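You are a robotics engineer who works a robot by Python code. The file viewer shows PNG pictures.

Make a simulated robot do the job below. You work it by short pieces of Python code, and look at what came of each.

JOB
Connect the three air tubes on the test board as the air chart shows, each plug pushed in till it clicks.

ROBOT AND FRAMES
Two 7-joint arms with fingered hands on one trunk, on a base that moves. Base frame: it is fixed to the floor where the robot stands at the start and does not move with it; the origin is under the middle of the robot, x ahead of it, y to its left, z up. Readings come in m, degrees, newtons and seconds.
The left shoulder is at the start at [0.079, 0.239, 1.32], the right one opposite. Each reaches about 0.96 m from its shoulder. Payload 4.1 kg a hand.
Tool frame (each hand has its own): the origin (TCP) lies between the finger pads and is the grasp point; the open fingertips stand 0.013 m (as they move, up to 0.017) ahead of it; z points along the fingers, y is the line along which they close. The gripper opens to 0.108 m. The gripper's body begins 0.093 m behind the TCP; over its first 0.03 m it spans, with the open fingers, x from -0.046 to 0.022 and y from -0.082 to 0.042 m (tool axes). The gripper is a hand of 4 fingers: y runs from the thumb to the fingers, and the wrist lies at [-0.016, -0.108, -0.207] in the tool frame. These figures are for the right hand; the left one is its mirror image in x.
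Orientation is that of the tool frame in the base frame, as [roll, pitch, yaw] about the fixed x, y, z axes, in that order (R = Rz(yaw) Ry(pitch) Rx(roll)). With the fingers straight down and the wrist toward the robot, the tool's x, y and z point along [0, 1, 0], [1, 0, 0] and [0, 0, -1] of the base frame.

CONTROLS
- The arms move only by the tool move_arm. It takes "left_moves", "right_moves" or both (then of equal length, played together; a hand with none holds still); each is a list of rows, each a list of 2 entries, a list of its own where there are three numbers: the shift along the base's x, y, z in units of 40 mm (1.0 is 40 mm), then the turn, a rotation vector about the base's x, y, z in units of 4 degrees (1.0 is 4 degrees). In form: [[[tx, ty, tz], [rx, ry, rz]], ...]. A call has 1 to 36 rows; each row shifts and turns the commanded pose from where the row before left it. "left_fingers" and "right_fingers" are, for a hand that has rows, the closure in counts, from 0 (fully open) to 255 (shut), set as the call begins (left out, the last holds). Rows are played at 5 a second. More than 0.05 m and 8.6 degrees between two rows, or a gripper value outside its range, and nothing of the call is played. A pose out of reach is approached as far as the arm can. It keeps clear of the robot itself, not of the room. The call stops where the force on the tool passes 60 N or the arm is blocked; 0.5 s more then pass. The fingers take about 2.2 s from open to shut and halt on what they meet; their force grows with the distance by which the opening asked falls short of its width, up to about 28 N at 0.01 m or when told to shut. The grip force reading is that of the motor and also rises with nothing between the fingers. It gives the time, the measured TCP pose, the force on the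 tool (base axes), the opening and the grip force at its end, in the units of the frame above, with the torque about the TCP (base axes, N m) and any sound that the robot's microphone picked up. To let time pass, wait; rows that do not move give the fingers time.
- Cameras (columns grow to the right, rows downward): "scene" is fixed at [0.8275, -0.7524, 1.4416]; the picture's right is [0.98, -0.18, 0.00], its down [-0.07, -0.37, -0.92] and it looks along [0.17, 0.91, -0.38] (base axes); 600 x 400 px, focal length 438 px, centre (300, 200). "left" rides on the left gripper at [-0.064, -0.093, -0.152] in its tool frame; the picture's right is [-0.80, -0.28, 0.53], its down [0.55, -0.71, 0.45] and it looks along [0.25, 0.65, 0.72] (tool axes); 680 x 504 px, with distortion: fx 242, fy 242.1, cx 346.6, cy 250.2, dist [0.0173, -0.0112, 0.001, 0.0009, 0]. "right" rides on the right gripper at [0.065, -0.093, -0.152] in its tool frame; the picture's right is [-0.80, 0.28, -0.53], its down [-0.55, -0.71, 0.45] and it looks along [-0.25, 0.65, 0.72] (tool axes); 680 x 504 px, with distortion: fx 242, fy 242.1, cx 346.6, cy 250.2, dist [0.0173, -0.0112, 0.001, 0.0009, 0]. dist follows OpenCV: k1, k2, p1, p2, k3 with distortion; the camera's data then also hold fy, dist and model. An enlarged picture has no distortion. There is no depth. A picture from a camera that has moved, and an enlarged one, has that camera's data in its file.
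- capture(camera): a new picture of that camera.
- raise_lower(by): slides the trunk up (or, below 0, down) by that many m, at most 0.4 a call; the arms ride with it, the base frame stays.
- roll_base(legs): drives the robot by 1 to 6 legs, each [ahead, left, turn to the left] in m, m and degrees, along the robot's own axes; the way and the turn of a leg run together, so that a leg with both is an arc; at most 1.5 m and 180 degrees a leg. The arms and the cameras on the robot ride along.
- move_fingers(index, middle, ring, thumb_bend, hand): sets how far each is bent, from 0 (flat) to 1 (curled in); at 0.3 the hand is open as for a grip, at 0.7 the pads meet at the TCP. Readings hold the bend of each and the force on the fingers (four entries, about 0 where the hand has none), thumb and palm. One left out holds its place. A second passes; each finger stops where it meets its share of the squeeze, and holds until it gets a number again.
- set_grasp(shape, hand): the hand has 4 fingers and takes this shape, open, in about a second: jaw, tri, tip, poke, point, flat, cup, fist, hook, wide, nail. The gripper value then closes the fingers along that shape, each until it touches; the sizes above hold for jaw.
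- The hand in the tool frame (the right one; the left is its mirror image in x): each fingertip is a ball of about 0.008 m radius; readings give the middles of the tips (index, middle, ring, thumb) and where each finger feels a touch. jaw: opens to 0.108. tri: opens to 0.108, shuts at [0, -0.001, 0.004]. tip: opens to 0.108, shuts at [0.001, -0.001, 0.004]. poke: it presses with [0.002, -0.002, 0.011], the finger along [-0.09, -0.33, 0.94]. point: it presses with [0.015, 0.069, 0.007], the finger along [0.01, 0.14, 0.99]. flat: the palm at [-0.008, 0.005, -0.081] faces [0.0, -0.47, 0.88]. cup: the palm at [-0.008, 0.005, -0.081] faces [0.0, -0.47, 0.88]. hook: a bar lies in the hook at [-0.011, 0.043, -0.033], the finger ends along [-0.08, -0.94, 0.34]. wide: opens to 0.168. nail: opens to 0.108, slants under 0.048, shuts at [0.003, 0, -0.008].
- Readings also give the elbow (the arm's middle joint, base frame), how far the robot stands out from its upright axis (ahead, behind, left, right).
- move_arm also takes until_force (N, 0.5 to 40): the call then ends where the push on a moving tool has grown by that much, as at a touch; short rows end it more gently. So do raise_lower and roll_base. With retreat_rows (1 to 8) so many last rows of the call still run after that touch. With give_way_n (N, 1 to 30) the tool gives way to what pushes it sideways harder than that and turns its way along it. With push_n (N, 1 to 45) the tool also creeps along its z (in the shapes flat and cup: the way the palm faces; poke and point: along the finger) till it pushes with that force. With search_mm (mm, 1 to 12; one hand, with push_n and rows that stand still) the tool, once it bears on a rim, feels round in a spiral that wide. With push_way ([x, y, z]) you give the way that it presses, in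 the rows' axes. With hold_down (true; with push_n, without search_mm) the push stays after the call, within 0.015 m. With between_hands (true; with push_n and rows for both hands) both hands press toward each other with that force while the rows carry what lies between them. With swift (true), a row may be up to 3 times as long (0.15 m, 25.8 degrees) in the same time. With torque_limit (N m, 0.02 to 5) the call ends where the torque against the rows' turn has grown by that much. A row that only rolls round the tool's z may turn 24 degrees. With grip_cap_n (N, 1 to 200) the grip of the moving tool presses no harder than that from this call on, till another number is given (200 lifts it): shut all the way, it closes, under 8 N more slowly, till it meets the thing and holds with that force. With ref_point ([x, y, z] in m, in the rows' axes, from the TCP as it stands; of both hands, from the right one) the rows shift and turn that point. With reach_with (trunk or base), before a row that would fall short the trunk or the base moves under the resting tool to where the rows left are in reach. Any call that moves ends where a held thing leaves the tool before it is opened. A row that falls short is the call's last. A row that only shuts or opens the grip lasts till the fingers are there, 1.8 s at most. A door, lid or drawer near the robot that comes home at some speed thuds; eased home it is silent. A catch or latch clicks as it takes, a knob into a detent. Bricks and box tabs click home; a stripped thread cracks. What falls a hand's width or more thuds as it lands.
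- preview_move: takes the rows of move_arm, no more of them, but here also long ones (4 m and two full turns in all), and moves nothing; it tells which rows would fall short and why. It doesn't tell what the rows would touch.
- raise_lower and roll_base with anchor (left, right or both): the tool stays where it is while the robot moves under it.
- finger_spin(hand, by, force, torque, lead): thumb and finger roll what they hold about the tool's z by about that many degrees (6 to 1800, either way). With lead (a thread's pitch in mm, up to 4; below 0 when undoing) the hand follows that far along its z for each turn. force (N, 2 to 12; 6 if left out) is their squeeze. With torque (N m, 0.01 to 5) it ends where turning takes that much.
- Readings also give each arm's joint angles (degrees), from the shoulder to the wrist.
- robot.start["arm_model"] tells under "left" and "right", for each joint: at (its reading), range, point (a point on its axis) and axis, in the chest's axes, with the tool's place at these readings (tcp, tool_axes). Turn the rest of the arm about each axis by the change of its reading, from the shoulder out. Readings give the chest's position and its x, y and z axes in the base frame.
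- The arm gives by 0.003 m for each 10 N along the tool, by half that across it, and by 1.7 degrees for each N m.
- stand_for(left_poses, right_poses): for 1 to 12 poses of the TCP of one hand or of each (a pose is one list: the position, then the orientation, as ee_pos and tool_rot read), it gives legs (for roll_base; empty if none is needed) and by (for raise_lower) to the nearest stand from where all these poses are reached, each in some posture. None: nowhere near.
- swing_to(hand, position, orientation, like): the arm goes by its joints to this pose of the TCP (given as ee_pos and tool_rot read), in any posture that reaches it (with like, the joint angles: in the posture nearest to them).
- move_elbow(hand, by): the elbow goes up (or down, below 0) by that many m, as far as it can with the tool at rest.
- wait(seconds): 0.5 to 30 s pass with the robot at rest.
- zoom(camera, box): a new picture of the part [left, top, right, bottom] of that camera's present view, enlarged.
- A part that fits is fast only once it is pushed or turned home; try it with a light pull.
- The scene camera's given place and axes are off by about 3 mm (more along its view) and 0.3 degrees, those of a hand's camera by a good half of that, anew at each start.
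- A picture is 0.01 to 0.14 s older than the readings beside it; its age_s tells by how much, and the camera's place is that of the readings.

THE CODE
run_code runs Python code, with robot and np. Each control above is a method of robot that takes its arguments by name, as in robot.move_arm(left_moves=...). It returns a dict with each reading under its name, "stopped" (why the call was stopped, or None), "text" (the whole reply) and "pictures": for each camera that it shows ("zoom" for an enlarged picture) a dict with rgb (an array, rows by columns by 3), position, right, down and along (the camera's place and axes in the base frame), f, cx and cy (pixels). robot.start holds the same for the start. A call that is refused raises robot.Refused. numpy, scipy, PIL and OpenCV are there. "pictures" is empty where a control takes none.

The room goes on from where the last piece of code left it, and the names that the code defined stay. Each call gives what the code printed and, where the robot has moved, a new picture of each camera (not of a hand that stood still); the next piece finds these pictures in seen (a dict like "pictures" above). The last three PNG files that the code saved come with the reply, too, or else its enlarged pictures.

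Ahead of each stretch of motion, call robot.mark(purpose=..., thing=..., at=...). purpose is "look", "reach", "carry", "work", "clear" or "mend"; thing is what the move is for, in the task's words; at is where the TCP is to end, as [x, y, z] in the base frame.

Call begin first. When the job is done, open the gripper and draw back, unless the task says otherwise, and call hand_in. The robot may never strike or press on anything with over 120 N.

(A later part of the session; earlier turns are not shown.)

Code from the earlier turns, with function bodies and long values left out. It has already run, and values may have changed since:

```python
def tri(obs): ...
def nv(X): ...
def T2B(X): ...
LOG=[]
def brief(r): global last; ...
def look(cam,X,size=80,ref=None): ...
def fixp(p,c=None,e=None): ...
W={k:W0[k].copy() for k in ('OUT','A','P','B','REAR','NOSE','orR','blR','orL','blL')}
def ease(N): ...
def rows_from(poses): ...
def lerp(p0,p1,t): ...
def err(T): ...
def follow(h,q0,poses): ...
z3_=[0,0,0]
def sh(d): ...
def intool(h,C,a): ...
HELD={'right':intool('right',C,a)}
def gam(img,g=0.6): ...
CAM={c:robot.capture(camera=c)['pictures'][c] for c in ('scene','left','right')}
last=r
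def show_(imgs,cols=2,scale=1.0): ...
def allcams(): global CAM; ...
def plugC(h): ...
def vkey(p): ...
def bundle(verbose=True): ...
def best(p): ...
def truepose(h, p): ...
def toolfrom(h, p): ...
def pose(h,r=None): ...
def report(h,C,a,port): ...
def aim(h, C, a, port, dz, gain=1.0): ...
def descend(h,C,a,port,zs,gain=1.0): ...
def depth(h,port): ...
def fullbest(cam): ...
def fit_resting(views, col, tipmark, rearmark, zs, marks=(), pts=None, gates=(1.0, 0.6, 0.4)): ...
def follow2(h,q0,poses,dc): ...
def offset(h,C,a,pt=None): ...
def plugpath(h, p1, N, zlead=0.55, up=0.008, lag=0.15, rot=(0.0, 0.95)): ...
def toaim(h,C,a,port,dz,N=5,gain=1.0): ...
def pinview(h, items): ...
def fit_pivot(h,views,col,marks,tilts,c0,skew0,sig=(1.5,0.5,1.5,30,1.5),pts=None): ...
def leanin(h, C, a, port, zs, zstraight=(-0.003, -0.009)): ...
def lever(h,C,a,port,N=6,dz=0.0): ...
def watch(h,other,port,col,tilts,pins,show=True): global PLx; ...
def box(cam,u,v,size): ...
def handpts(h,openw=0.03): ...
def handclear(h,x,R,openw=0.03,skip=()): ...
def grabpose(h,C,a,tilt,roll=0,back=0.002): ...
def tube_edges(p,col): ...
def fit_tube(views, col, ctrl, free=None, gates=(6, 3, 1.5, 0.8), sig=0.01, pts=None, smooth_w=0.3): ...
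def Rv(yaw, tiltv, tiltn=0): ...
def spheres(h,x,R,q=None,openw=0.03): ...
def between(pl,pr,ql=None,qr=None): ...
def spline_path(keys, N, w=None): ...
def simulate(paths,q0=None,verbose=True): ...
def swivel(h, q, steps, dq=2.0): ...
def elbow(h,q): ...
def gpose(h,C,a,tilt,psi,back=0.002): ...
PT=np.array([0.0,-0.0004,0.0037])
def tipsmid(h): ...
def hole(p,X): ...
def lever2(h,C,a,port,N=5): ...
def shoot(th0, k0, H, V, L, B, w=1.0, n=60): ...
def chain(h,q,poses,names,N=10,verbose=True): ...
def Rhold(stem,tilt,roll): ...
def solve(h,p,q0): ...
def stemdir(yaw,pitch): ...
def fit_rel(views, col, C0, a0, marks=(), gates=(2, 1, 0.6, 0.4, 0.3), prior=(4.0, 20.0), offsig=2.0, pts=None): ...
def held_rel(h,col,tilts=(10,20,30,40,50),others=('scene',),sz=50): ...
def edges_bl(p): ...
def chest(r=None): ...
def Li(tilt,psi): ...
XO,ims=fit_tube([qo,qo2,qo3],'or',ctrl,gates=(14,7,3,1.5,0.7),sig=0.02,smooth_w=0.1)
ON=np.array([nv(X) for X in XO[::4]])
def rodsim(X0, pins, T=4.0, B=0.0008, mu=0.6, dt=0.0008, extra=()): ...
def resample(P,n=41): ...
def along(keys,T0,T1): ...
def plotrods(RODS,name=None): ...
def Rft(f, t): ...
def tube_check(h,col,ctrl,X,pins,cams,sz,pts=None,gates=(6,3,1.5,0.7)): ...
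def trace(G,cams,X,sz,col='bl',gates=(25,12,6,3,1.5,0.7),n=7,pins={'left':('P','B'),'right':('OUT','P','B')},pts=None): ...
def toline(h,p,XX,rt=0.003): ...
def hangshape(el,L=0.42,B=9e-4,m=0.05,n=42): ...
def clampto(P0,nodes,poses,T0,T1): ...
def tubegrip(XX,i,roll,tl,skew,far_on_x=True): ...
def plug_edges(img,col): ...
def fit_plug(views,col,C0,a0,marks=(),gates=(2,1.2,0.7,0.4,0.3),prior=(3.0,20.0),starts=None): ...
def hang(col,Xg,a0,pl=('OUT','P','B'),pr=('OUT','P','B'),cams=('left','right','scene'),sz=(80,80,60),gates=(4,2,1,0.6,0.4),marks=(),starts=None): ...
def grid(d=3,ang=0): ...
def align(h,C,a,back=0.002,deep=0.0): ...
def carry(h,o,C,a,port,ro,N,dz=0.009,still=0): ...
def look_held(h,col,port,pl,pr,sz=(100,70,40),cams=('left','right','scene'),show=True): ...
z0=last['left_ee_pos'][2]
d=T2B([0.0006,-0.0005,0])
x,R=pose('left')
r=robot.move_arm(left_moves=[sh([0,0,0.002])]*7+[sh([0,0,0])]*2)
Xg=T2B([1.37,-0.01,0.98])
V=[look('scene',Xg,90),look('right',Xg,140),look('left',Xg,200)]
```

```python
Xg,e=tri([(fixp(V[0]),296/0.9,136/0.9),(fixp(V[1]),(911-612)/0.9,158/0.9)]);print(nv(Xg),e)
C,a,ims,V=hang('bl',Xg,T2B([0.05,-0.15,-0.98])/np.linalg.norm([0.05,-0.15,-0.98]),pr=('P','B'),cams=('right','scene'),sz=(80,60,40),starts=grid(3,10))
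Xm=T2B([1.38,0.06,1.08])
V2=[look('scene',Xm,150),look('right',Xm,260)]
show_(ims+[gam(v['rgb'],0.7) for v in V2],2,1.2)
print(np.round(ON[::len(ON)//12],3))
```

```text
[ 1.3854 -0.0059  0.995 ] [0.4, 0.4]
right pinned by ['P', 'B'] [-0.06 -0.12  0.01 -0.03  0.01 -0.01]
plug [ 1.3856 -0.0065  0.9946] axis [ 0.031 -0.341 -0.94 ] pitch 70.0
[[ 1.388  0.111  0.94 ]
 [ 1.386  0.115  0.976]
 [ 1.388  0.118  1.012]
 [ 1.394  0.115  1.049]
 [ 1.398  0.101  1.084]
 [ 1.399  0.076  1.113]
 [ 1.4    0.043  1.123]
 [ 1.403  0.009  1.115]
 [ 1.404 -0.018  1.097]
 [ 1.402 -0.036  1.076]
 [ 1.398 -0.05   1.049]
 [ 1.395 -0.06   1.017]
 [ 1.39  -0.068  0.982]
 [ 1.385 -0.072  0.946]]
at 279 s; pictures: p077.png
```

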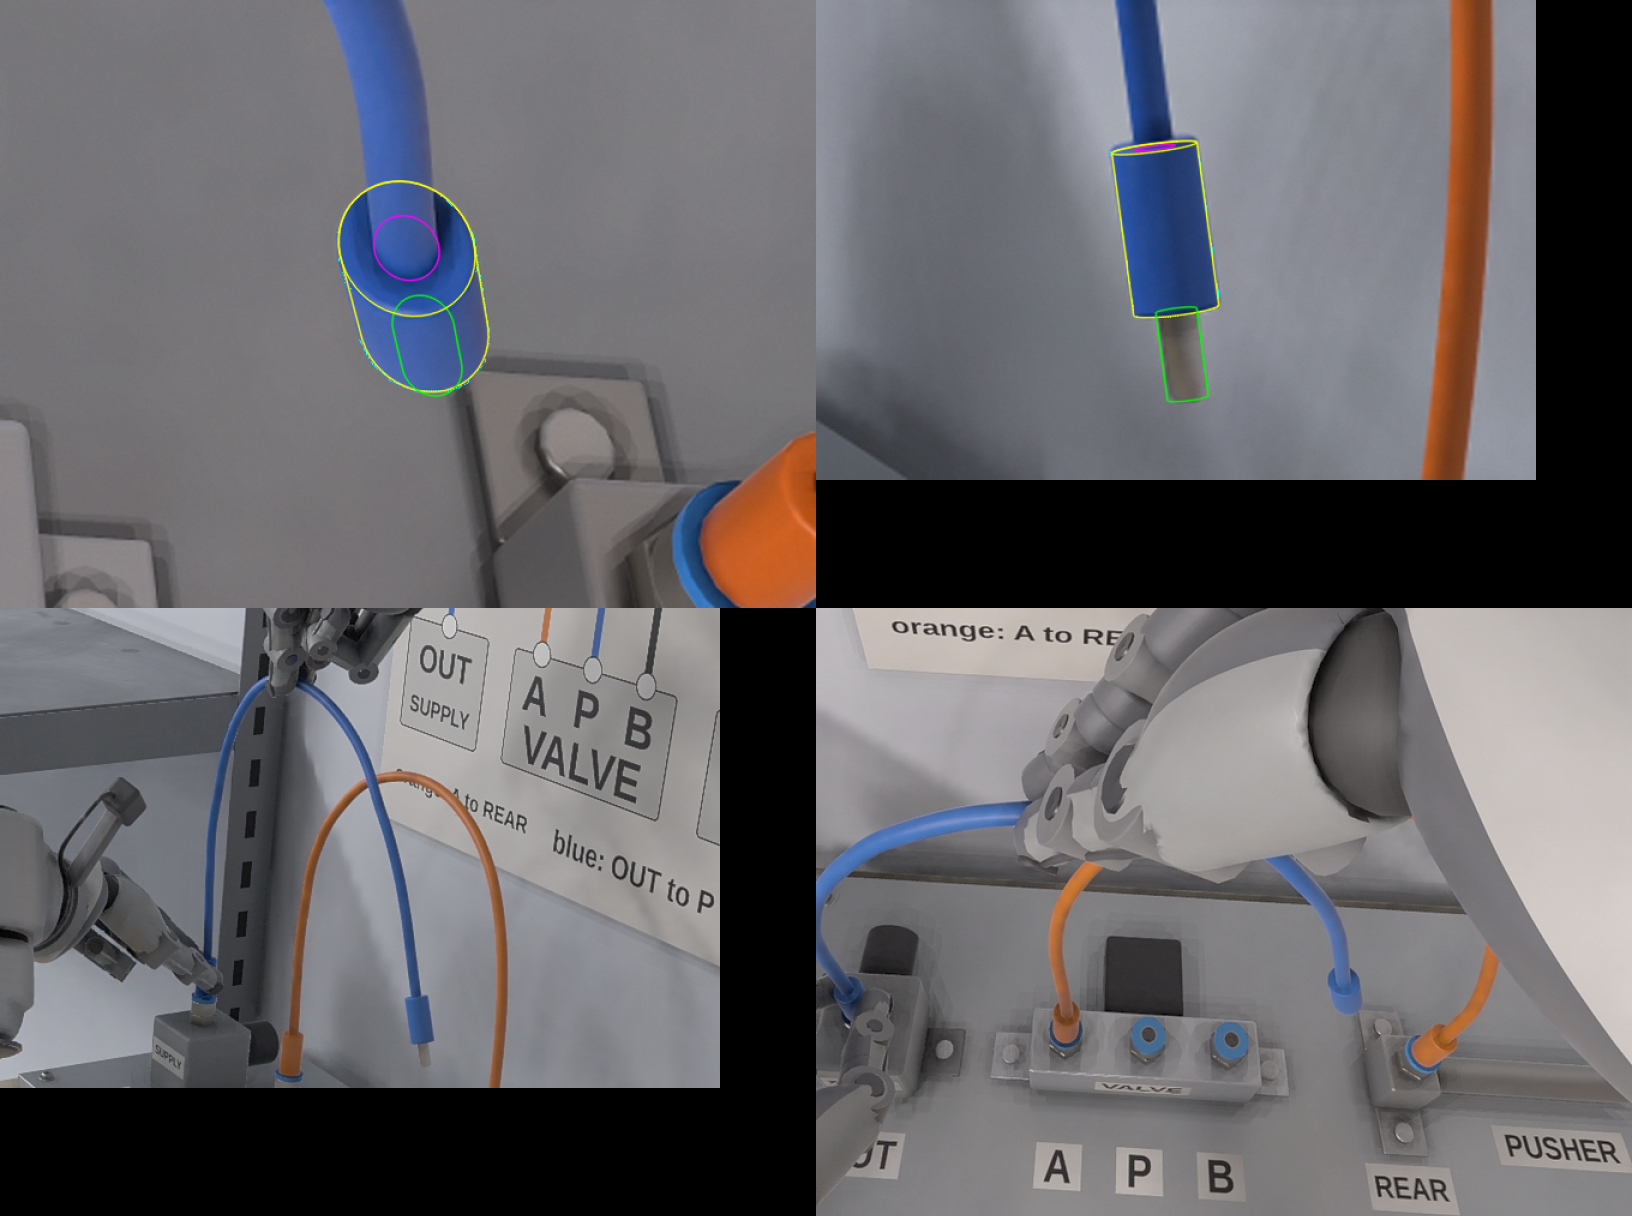

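```python
Cb,ab=C,a
pr0=pose('right');RH1=(T2B([1.342,0.132,1.14]),Rv(-14,33))
dR=RH1[1]@pr0[1].T;Cp=RH1[0]+dR@(Cb-pr0[0]);ap=dR@ab;print('pred',nv(Cp),nv(ap))
orange=np.vstack([XO,W['A']+np.outer(np.linspace(0,0.026,8),[0,0,1]),W['REAR']+np.outer(np.linspace(0,0.026,8),[0,0,1])])
plugA=W['A']+np.outer(np.linspace(0,0.026,8),[0,0,1])
for psi in (-10,-5,0,5,10,15):
  for tilt in (33,38):
    R=Li(tilt,psi);pI=(W['P']+[0,0,0.0145]-R@PT,R)
    print(psi,tilt,'A plug',toline('left',pI,plugA,0.00625),'orange',toline('left',pI,XO),handclear('left',*pI)[:3])
```

```text
pred [1.3624 0.0169 0.9644] [ 0.0325 -0.3196 -0.947 ]
-10 33 A plug 0.001 orange 0.004 [(0.005, 'ports', 12), (0.026, 'valve', 12), (0.05, 'board', 32)]
-10 38 A plug 0.0 orange 0.004 [(0.005, 'ports', 12), (0.026, 'valve', 12), (0.055, 'board', 32)]
-5 33 A plug -0.002 orange 0.002 [(0.005, 'ports', 12), (0.026, 'valve', 12), (0.05, 'board', 32)]
-5 38 A plug -0.002 orange 0.001 [(0.005, 'ports', 12), (0.026, 'valve', 12), (0.055, 'board', 32)]
0 33 A plug -0.004 orange -0.001 [(0.005, 'ports', 12), (0.026, 'valve', 12), (0.05, 'board', 32)]
0 38 A plug -0.005 orange -0.001 [(0.005, 'ports', 12), (0.026, 'valve', 12), (0.055, 'board', 32)]
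5 33 A plug -0.007 orange -0.003 [(0.005, 'ports', 12), (0.026, 'valve', 12), (0.05, 'board', 32)]
5 38 A plug -0.008 orange -0.005 [(0.005, 'ports', 12), (0.026, 'valve', 12), (0.055, 'board', 32)]
10 33 A plug -0.01 orange -0.007 [(0.005, 'ports', 12), (0.026, 'valve', 12), (0.05, 'board', 32)]
10 38 A plug -0.01 orange -0.007 [(0.005, 'ports', 12), (0.026, 'valve', 12), (0.055, 'board', 32)]
15 33 A plug -0.011 orange -0.009 [(0.005, 'ports', 12), (0.026, 'valve', 12), (0.05, 'board', 32)]
15 38 A plug -0.011 orange -0.01 [(0.005, 'ports', 12), (0.026, 'valve', 12), (0.055, 'board', 32)]
at 279 s; pictures: none, as the robot has not moved
```

```python
pl0=pose('left');pl0=(pl0[0]-[0,0,0.002],pl0[1])
for psi in (-8,-3):
    G=gpose('left',Cp,ap,38,psi);o=G[1][:,2]-ap*(ap@G[1][:,2]);o/=np.linalg.norm(o)
    pre=(G[0]-o*0.03,G[1])
    R=Li(38,psi);pI=(W['P']+[0,0,0.0145]-R@PT,R)
    b1=(pl0[0]-pl0[1][:,2]*0.04,pl0[1])
    mid=(T2B([1.315,0.11,0.975]),lerp(b1,pre,0.5)[1])
    print('psi',psi);qq=chain('left',np.array(last['left_joint angles']),[pose('left'),b1,mid,pre,G,pI],['back','mid','pre','grip','ins'])
    print('closed clearance to A plug',round(float((np.linalg.norm(spheres('left',*pI,None,0.0125)[:,None,:3]-plugA[None],axis=2)-spheres('left',*pI,None,0.0125)[:,3:]-0.00625).min()),4))
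    qr=follow('right',last['right_joint angles'],[lerp(pr0,RH1,t) for t in np.linspace(0,1,6)])[-1]
    print('right',np.round(qr),between(G,RH1,qq[4],qr),between(pI,(RH1[0]-[0,0,0.025],RH1[1]),qq[5],qr), 'orange',toline('right',RH1,XO),toline('right',(RH1[0]-[0,0,0.025],RH1[1]),XO))
```

```text
psi -8
back     [ 19.  13. -32.  98. -36. -80. 130.] elb [0.88 0.33 0.97] wr [1.16 0.16 1.08] arm (0.04, 'rpost') hand (0.036, 'OUT')
mid      [ 21.  -4. -36.  94. -45. -94. 141.] elb [0.89 0.21 0.97] wr [1.13 0.03 1.1 ] arm (0.045, 'rpost') hand (0.072, 'ports')
pre      [ 29. -18. -32.  75. -46. -99. 158.] elb [0.91 0.12 1.01] wr [ 1.17 -0.07  1.11] arm (0.131, 'table') hand (0.056, 'ports')
grip     [ 34. -17. -29.  70. -44. -96. 159.] elb [0.94 0.12 1.02] wr [ 1.2  -0.07  1.11] arm (0.135, 'table') hand (0.039, 'ports')
ins      [ 37. -12. -33.  56. -48. -95. 158.] elb [0.96 0.14 1.03] wr [ 1.23 -0.06  1.05] arm (0.115, 'table') hand (0.005, 'ports')
closed clearance to A plug 0.0045
right [ 100.   34.  -91.   90. -122.   52.  -60.] (0.068, 53, 46) (0.087, 52, 31) orange 0.044 0.032
psi -3
back     [ 19.  13. -32.  98. -36. -80. 130.] elb [0.88 0.33 0.97] wr [1.16 0.16 1.08] arm (0.04, 'rpost') hand (0.036, 'OUT')
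mid      [ 20.  -3. -36.  95. -44. -92. 140.] elb [0.88 0.22 0.96] wr [1.13 0.04 1.1 ] arm (0.045, 'rpost') hand (0.071, 'ports')
pre      [ 27. -15. -34.  79. -45. -95. 155.] elb [0.91 0.13 1.  ] wr [ 1.16 -0.06  1.11] arm (0.132, 'table') hand (0.054, 'ports')
grip     [ 31. -15. -31.  74. -43. -93. 156.] elb [0.93 0.13 1.01] wr [ 1.19 -0.06  1.11] arm (0.131, 'table') hand (0.039, 'ports')
ins      [ 34. -10. -35.  61. -47. -92. 154.] elb [0.95 0.16 1.01] wr [ 1.22 -0.05  1.05] arm (0.115, 'table') hand (0.005, 'ports')
closed clearance to A plug 0.0023
right [ 100.   34.  -91.   90. -122.   52.  -60.] (0.064, 53, 46) (0.085, 52, 31) orange 0.044 0.032
at 279 s; pictures: none, as the robot has not moved
```

```python
am=robot.start['arm_model']
for h in ('left','right'):
    m=am[h];print(h,[ (j['range']) for j in (m['joints'] if 'joints' in m else [m[k] for k in m if isinstance(m[k],dict)])] if not isinstance(m,list) else m)
print([ (l['t'],l['left_gripper_width']) for l in LOG[-12:]])
```

```text
left []
right []
[(242.0, 0.0), (250.3, 0.0), (251.2, 0.0), (252.9, 0.0), (262.0, 0.0264), (265.0, 0.0264), (265.9, 0.0264), (266.8, 0.0093), (270.5, 0.0077), (272.5, 0.0077), (276.3, 0.0077), (278.6, 0.0076)]
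at 279 s; pictures: none, as the robot has not moved
```

```python
x,R=pose('left')
robot.mark(purpose='clear',thing='blue tube: let go of the plug in OUT',at=[float(v) for v in x-[0,0,0.001]])
r=robot.move_arm(left_moves=[sh([0,0,-0.003]),sh([0,0,-0.002])])
r=robot.move_arm(left_moves=[sh([0,0,0])]*4,left_fingers=197);brief(r)
PSI=-5
pr0=pose('right');RH1=(T2B([1.342,0.142,1.14]),Rv(-14,33))
dR=RH1[1]@pr0[1].T;Cp=RH1[0]+dR@(Cb-pr0[0]);ap=dR@ab
G=gpose('left',Cp,ap,38,PSI);o=G[1][:,2]-ap*(ap@G[1][:,2]);o/=np.linalg.norm(o);pre=(G[0]-o*0.032,G[1])
pl0=pose('left');ob=pl0[1][:,2].copy();ob[2]*=0.5;ob/=np.linalg.norm(ob)
b1=(pl0[0]-ob*0.035,pl0[1]);mid=(T2B([1.322,0.125,0.97]),lerp(b1,pre,0.5)[1])
N=16
PL=spline_path([pl0,b1,mid,pre],N,w=[0.06,0.09,0.09])
PR=[pr0]*4+[lerp(pr0,RH1,t) for t in ease(N-4)]
qs=simulate({'left':PL,'right':PR})
print('to orange',min(toline('left',p,orange,0.004) for p in PL),np.round([nv(p[0]) for p in PL],3))
print(np.abs(np.array(rows_from(PL))).max(0))
```

```text
t 281.6 stopped: None | base [0.6416, 0.1528, 11.5] chest z 1.3136
  left nv [1.3841 0.2189 0.945 ] q [21.5, 12.1, -32.3, 89.3, -36.4, -74.9, 135.0] elb [0.903 0.319 0.972]
     F [-0.6, -0.1, 0.3] T [0.01, -0.01, 0.01] w 0.0241 gf 0.1 ff [0.0, 0.0, 0.0, 0.0, 0.0, 0.1] tips [0.0001, 0.0202, 0.0034] [0.0019, -0.0203, 0.0031]
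  right nv [1.3655 0.114  1.1678] q [101.7, 36.7, -90.7, 86.2, -116.1, 49.8, -68.2] elb [ 1.118 -0.278  1.438]
     F [0.6, 0.4, -1.5] T [0.0, -0.01, 0.01] w 0.0001 gf 10.4 ff [0.0, 0.0, 0.0, 0.0, 0.0, 0.1] tips [0.0058, 0.0062, 0.0051] [0.0007, -0.0071, 0.0051]
  + left_mean force : [-0.11, -0.32, 0.51]
  + right_mean force : [0.18, 0.02, -0.38]
  + left joints allow a turn about the tool's z of : [230.0, -100.0]
left end q [ 27. -16. -33.  79. -45. -96. 155.] arm (0.04, 'rpost') hand (0.017, 'OUT', 12) max dq 4.3
right end q [ 101.   33.  -91.   89. -122.   52.  -60.] arm (0.185, 'wall') hand (0.09, 'wall', 6) max dq 1.0
between ((0.061, 52, 18), 8)
to orange 0.047 [[1.384 0.219 0.945]
 [1.379 0.22  0.947]
 [1.372 0.222 0.949]
 [1.364 0.224 0.952]
 [1.357 0.226 0.955]
 [1.352 0.227 0.958]
 [1.347 0.217 0.961]
 [1.339 0.195 0.965]
 [1.332 0.166 0.968]
 [1.325 0.138 0.97 ]
 [1.32  0.115 0.97 ]
 [1.319 0.094 0.97 ]
 [1.319 0.075 0.97 ]
 [1.321 0.058 0.969]
 [1.323 0.043 0.969]
 [1.325 0.032 0.969]
 [1.327 0.024 0.968]]
[[0.207  0.7492 0.0912]
 [0.7293 0.0351 0.6814]]
at 282 s; pictures: scene, left
```

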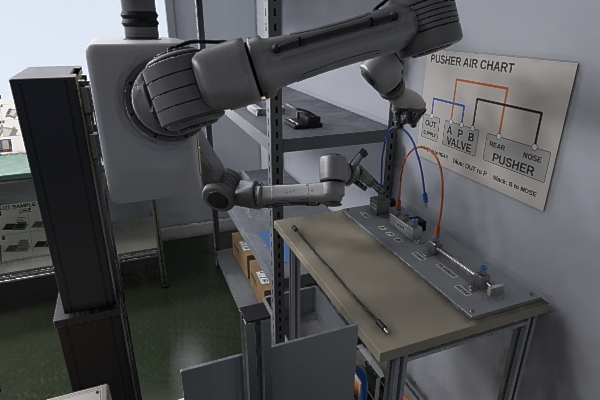

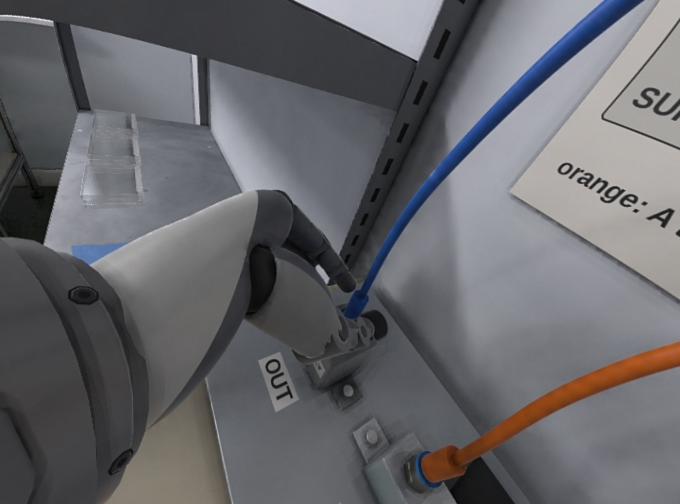

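```python
robot.mark(purpose='reach',thing='blue tube: loose plug for P',at=[float(v) for v in pre[0]])
r=robot.move_arm(left_moves=rows_from(PL),right_moves=rows_from(PR));brief(r)
r=robot.wait(seconds=1.0);last=r
C,a,ims,V=hang('bl',Cp,ap,pl=('P','B'),pr=('P','B'),sz=(120,60,40),gates=(8,4,2,1,0.6,0.4),starts=grid(6,10))
show_(ims+[gam(v['rgb'],0.65) for v in V],3,0.95)
```

```text
t 285.3 stopped: None | base [0.6415, 0.1528, 11.5] chest z 1.3145
  left nv [1.3268 0.0238 0.9673] q [35.0, -3.6, -48.7, 82.3, -25.9, -107.0, 168.5] elb [0.959 0.192 1.012]
     F [0.2, -0.8, -0.5] T [0.01, 0.01, 0.01] w 0.0241 gf 0.0 ff [0.1, 0.1, 0.0, 0.0, 0.0, 0.0] tips [0.0001, 0.0202, 0.0034] [0.0019, -0.0203, 0.0031]
  right nv [1.3428 0.14   1.1389] q [100.4, 32.9, -90.6, 88.6, -121.9, 52.0, -59.8] elb [ 1.124 -0.254  1.43 ]
     F [0.9, -1.1, -0.2] T [0.02, 0.02, 0.01] w 0.0001 gf 9.3 ff [0.0, 0.1, 0.1, 0.0, 0.1, 0.0] tips [0.0058, 0.0062, 0.0051] [0.0007, -0.0071, 0.0051]
  + left joints allow a turn about the tool's z of : [240.0, -10.0]
  + right joints allow a turn about the tool's z of : [290.0, -200.0]
left pinned by ['P'] [-0.11 -0.67 -0.43 -0.1   0.04 -0.03]
right pinned by ['P', 'B'] [-0.32 -0.35 -0.06 -0.07  0.07 -0.03]
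plug [1.3666 0.0216 0.967 ] axis [ 0.052 -0.345 -0.937] pitch 69.6
at 286 s; pictures: scene, right, left, p078.png
```

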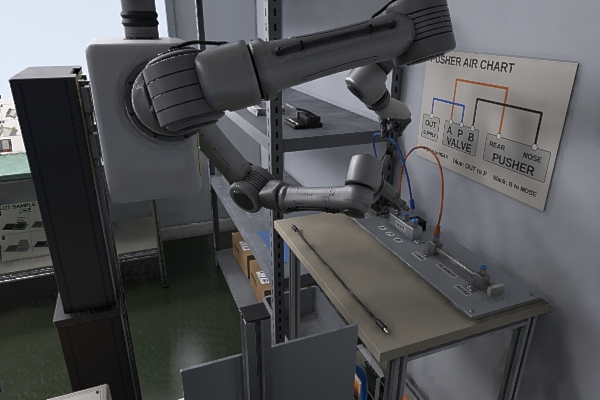

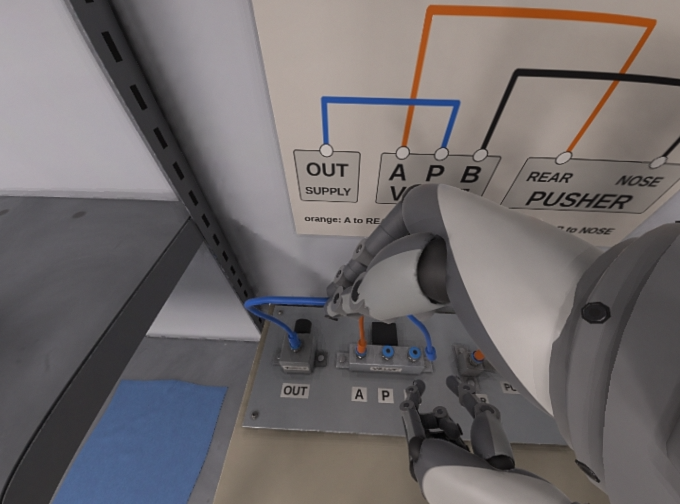

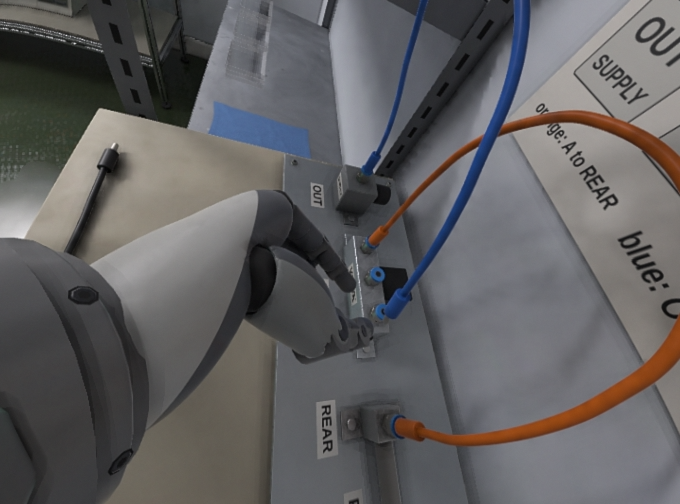

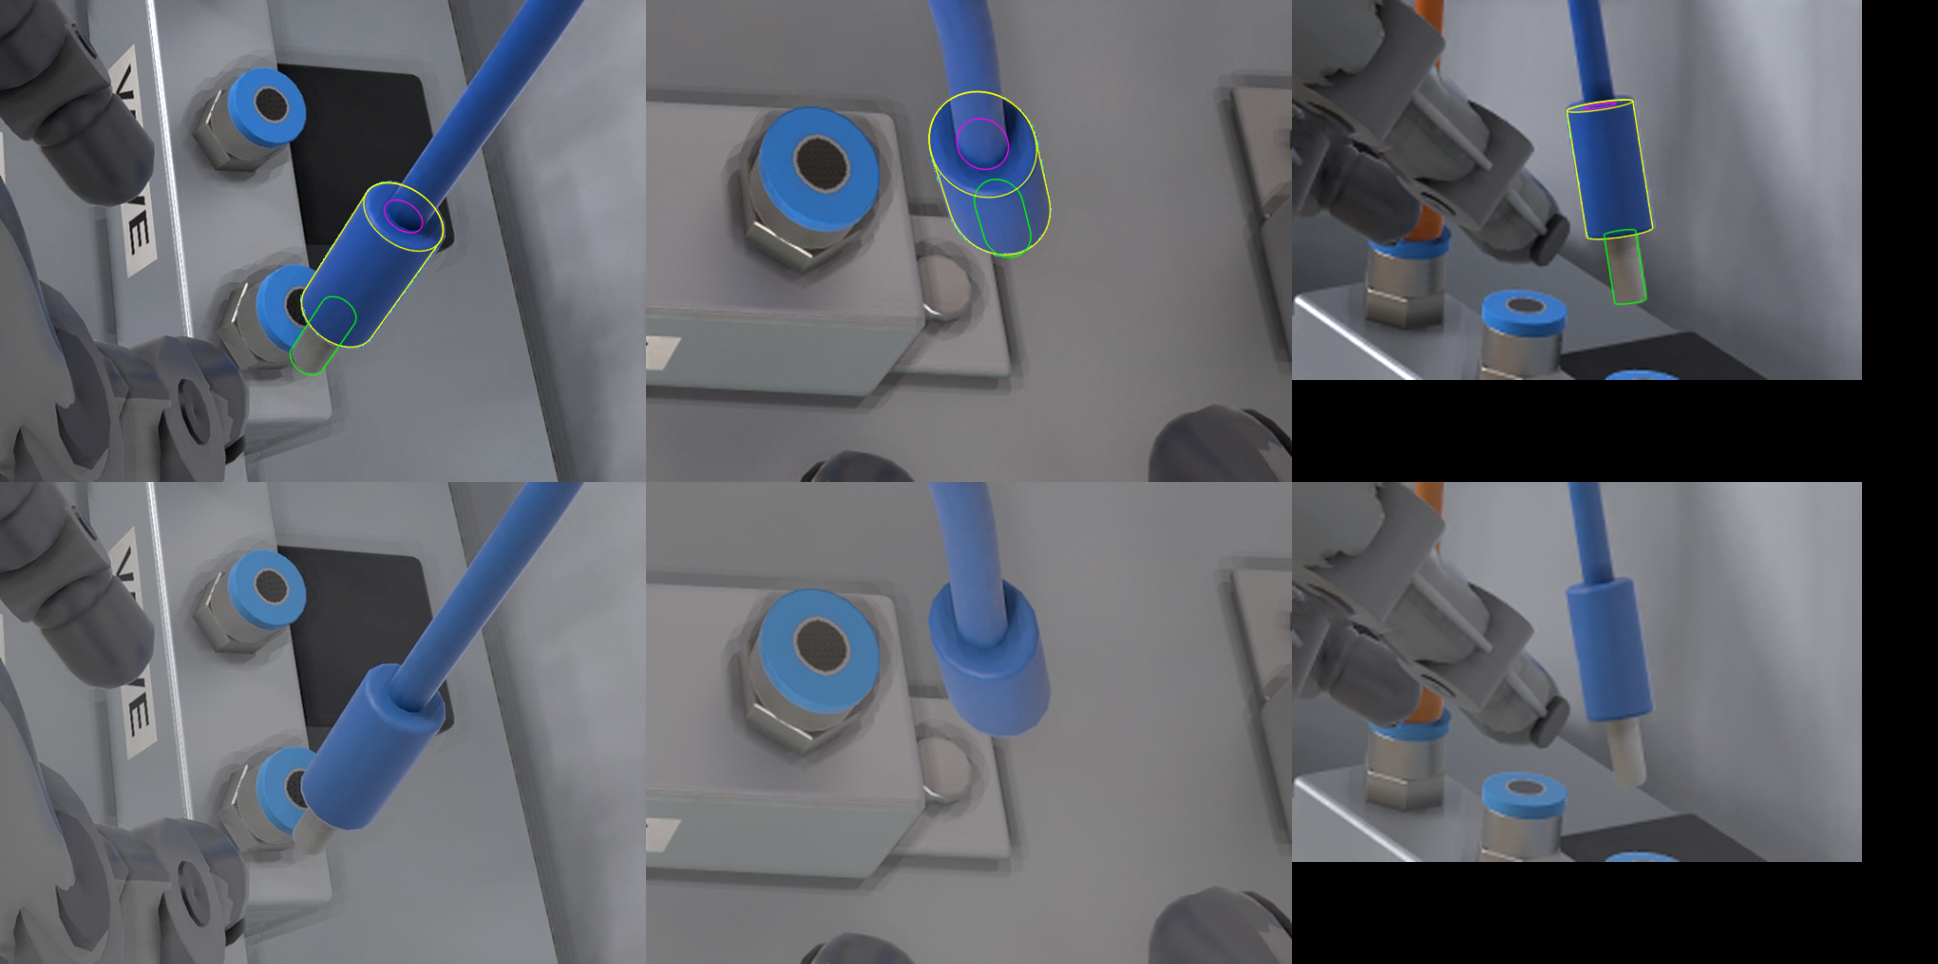

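```python
G=gpose('left',C,a,38,-1)
PL=[lerp(pose('left'),G,t) for t in ease(5)]
qs=simulate({'left':PL})
pv=robot.preview_move(left_moves=rows_from(PL));print(pv['text'][:400])
robot.mark(purpose='reach',thing='blue tube: loose plug for P',at=[float(v) for v in G[0]])
r=robot.move_arm(left_moves=rows_from(PL));brief(r)
C,a,ims,V=hang('bl',C,a,pl=('P',),pr=('P','B'),sz=(120,60,40),gates=(2,1,0.6,0.4),starts=grid(2,8))
offset('left',C,a);intool('left',C,a);print('align',nv(align('left',C,a))*1000)
show_(ims+[gam(v['rgb'],0.65) for v in V],3,0.95)
```

```text
left end q [  37.   -1.  -48.   80.  -24. -100.  168.] arm (0.081, 'rpost') hand (0.039, 'ports', 0) max dq 2.0
between ((0.061, 53, 46), 5)
every row is in reach
left fingertips at the last pose, as now bent (base frame): [[1.333, 0.308, 0.962], [1.287, 0.284, 0.994], [1.271, 0.274, 0.986], [1.339, 0.27, 0.977]]
t 287.9 stopped: None | base [0.6416, 0.1528, 11.5] chest z 1.3142
  left nv [1.3645 0.023  0.9713] q [38.0, -0.6, -48.9, 80.1, -22.2, -100.1, 169.4] elb [0.978 0.21  1.022]
     F [0.0, -0.1, -0.5] T [-0.02, 0.01, 0.0] w 0.0241 gf 0.1 ff [0.0, 0.0, 0.0, 0.0, 0.0, 0.0] tips [0.0001, 0.0202, 0.0034] [0.0019, -0.0203, 0.0031]
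  right nv [1.3423 0.1404 1.139 ] q [100.5, 33.0, -90.6, 88.8, -122.0, 52.0, -59.8] elb [ 1.124 -0.254  1.43 ]
     F [0.1, -1.0, 0.0] T [0.01, 0.02, -0.04] w 0.0001 gf 9.8 ff [0.0, 0.0, 0.0, 0.0, 0.0, 0.0] tips [0.0058, 0.0062, 0.0051] [0.0007, -0.0071, 0.0051]
  + left joints allow a turn about the tool's z of : [220.0, -20.0]
no port seen
right pinned by ['P'] [-0.29 -0.3  -0.09 -0.06  0.07 -0.03]
plug [1.3664 0.0224 0.9664] axis [ 0.008 -0.348 -0.938] pitch 69.6
left pinch from plug centre: along stem -2.9, across -1.2, deeper 1.2 mm
left plug in tool: centre [3.  0.8 4.4] axis [ 0.814 -0.006  0.58 ] tilt 35.5 skew -0.4
align [-1.2201  0.8612 -1.2397]
at 288 s; pictures: scene, left, p079.png
```

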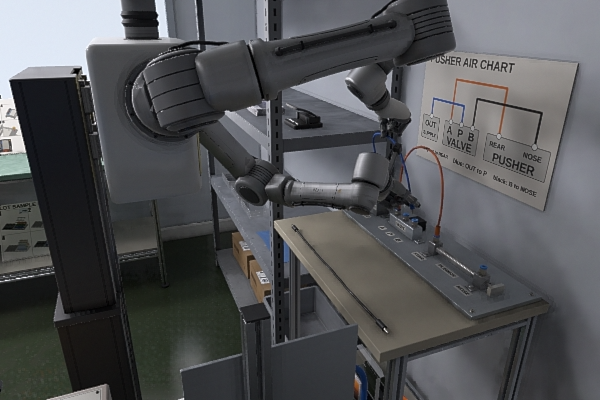

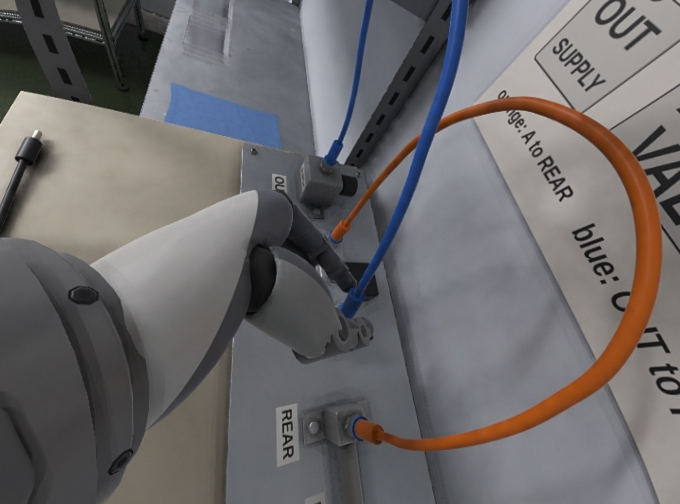

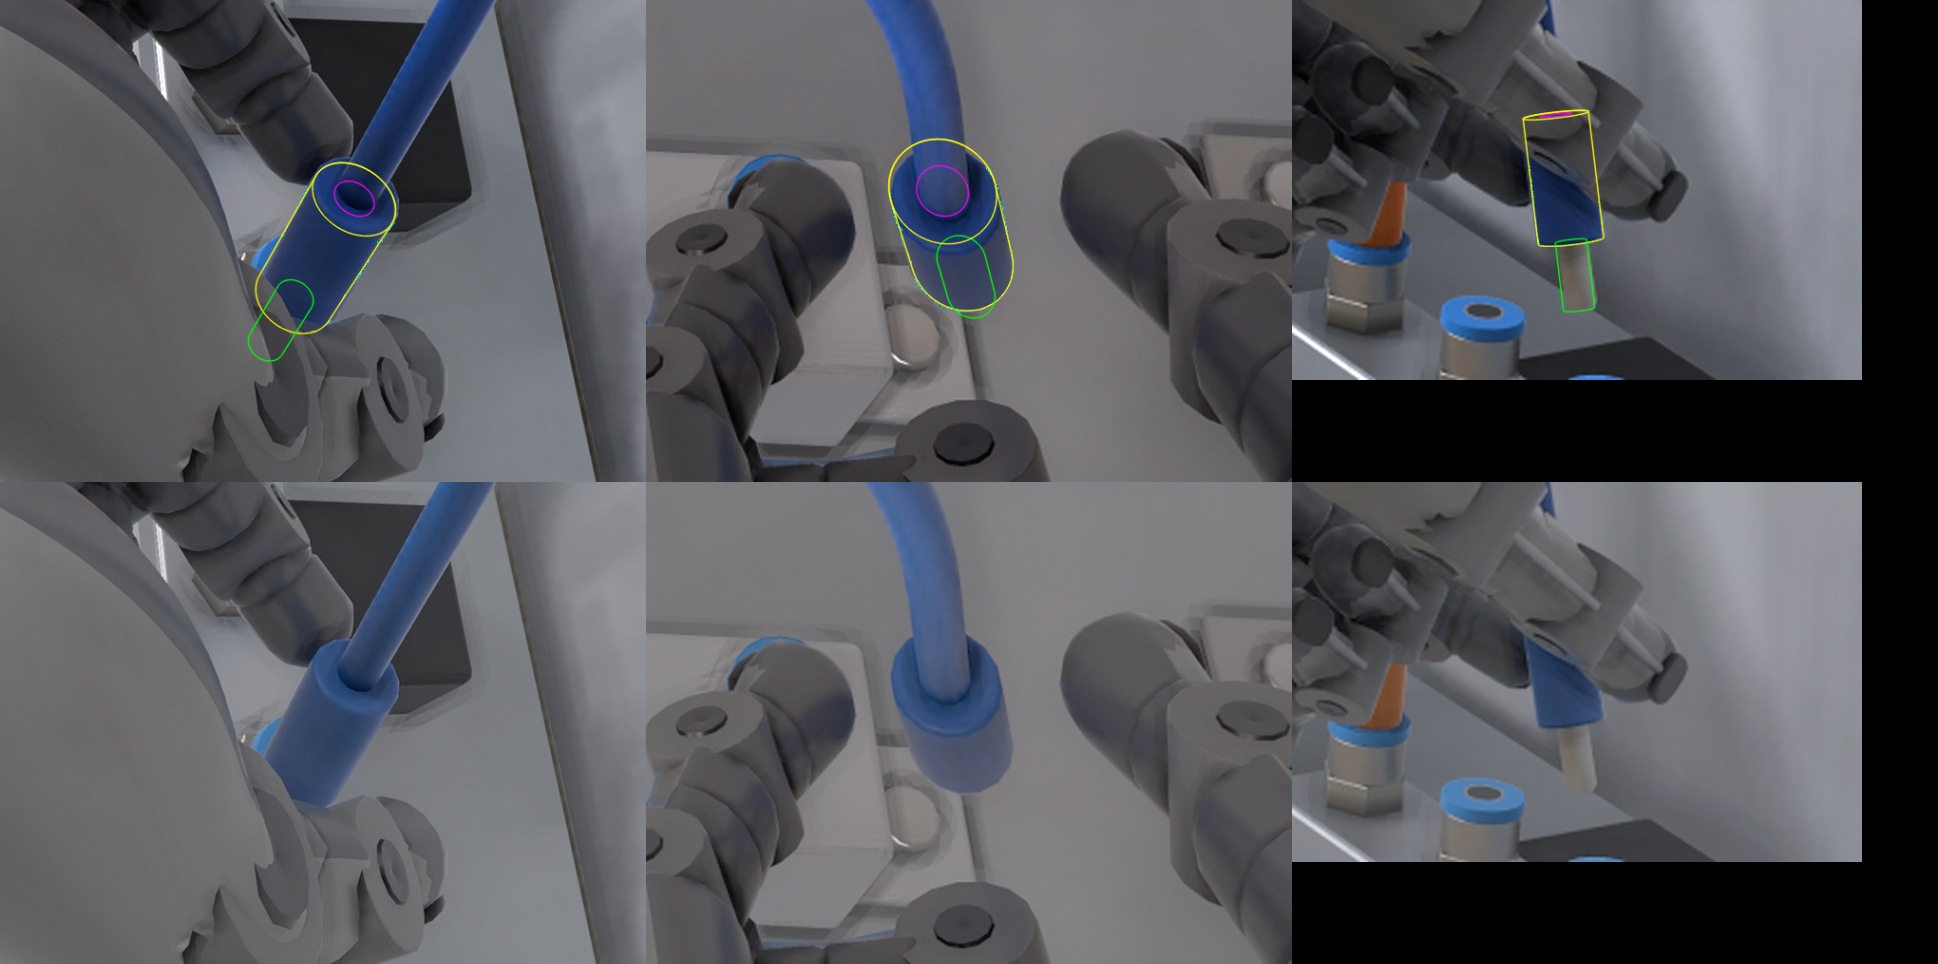

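```python
d=align('left',C,a,deep=0.0004)
robot.mark(purpose='reach',thing='blue tube: grip the plug for P',at=[float(v) for v in pose('left')[0]+d])
r=robot.move_arm(left_moves=[sh(d)]+[sh([0,0,0])]*5,left_fingers=255,grip_cap_n=200);brief(r)
C,a,ims,V=hang('bl',C,a,pl=('P',),pr=('P','B'),sz=(120,60,40),gates=(2,1,0.6,0.4),starts=grid(2,8))
offset('left',C,a,tipsmid('left'));HELD['left']=intool('left',C,a)
show_(ims+[gam(v['rgb'],0.65) for v in V],3,0.95)
```

```text
t 289.6 stopped: None | base [0.6416, 0.1528, 11.5] chest z 1.3142
  left nv [1.3648 0.0253 0.9704] q [37.8, -0.5, -49.0, 80.2, -22.3, -99.9, 169.4] elb [0.977 0.211 1.022]
     F [-0.1, 0.2, -0.2] T [-0.04, 0.0, -0.04] w 0.0064 gf 12.9 ff [12.3, 0.1, 0.0, 0.0, 12.7, 0.0] tips [-0.0007, 0.0116, 0.0047] [-0.0006, -0.0115, 0.0032]
  right nv [1.3423 0.1404 1.139 ] q [100.5, 33.0, -90.6, 88.8, -122.0, 52.0, -59.8] elb [ 1.124 -0.254  1.43 ]
     F [1.2, -0.5, 0.0] T [0.07, 0.02, -0.01] w 0.0001 gf 10.2 ff [0.1, 0.0, 0.0, 0.1, 0.0, 0.1] tips [0.0058, 0.0062, 0.0051] [0.0007, -0.0071, 0.0051]
  + left_mean force : [-0.07, -0.31, 0.09]
  + left_touch : [[0.0008, 0.0072, 0.0027], None, None, [0.0005, -0.0063, 0.003]]
  + right_mean force : [0.15, -0.17, 0.19]
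  + left joints allow a turn about the tool's z of : [220.0, -20.0]
no port seen
right pinned by ['P'] [-0.33 -0.3  -0.1  -0.06  0.07 -0.03]
plug [1.3663 0.0239 0.9659] axis [-0.05  -0.349 -0.936] pitch 69.3
left pinch from plug centre: along stem -0.4, across -1.1, deeper 2.6 mm
left plug in tool: centre [1.1 1.2 1.9] axis [ 0.846 -0.007  0.533] tilt 32.2 skew -0.4
at 290 s; pictures: scene, left, p080.png
```

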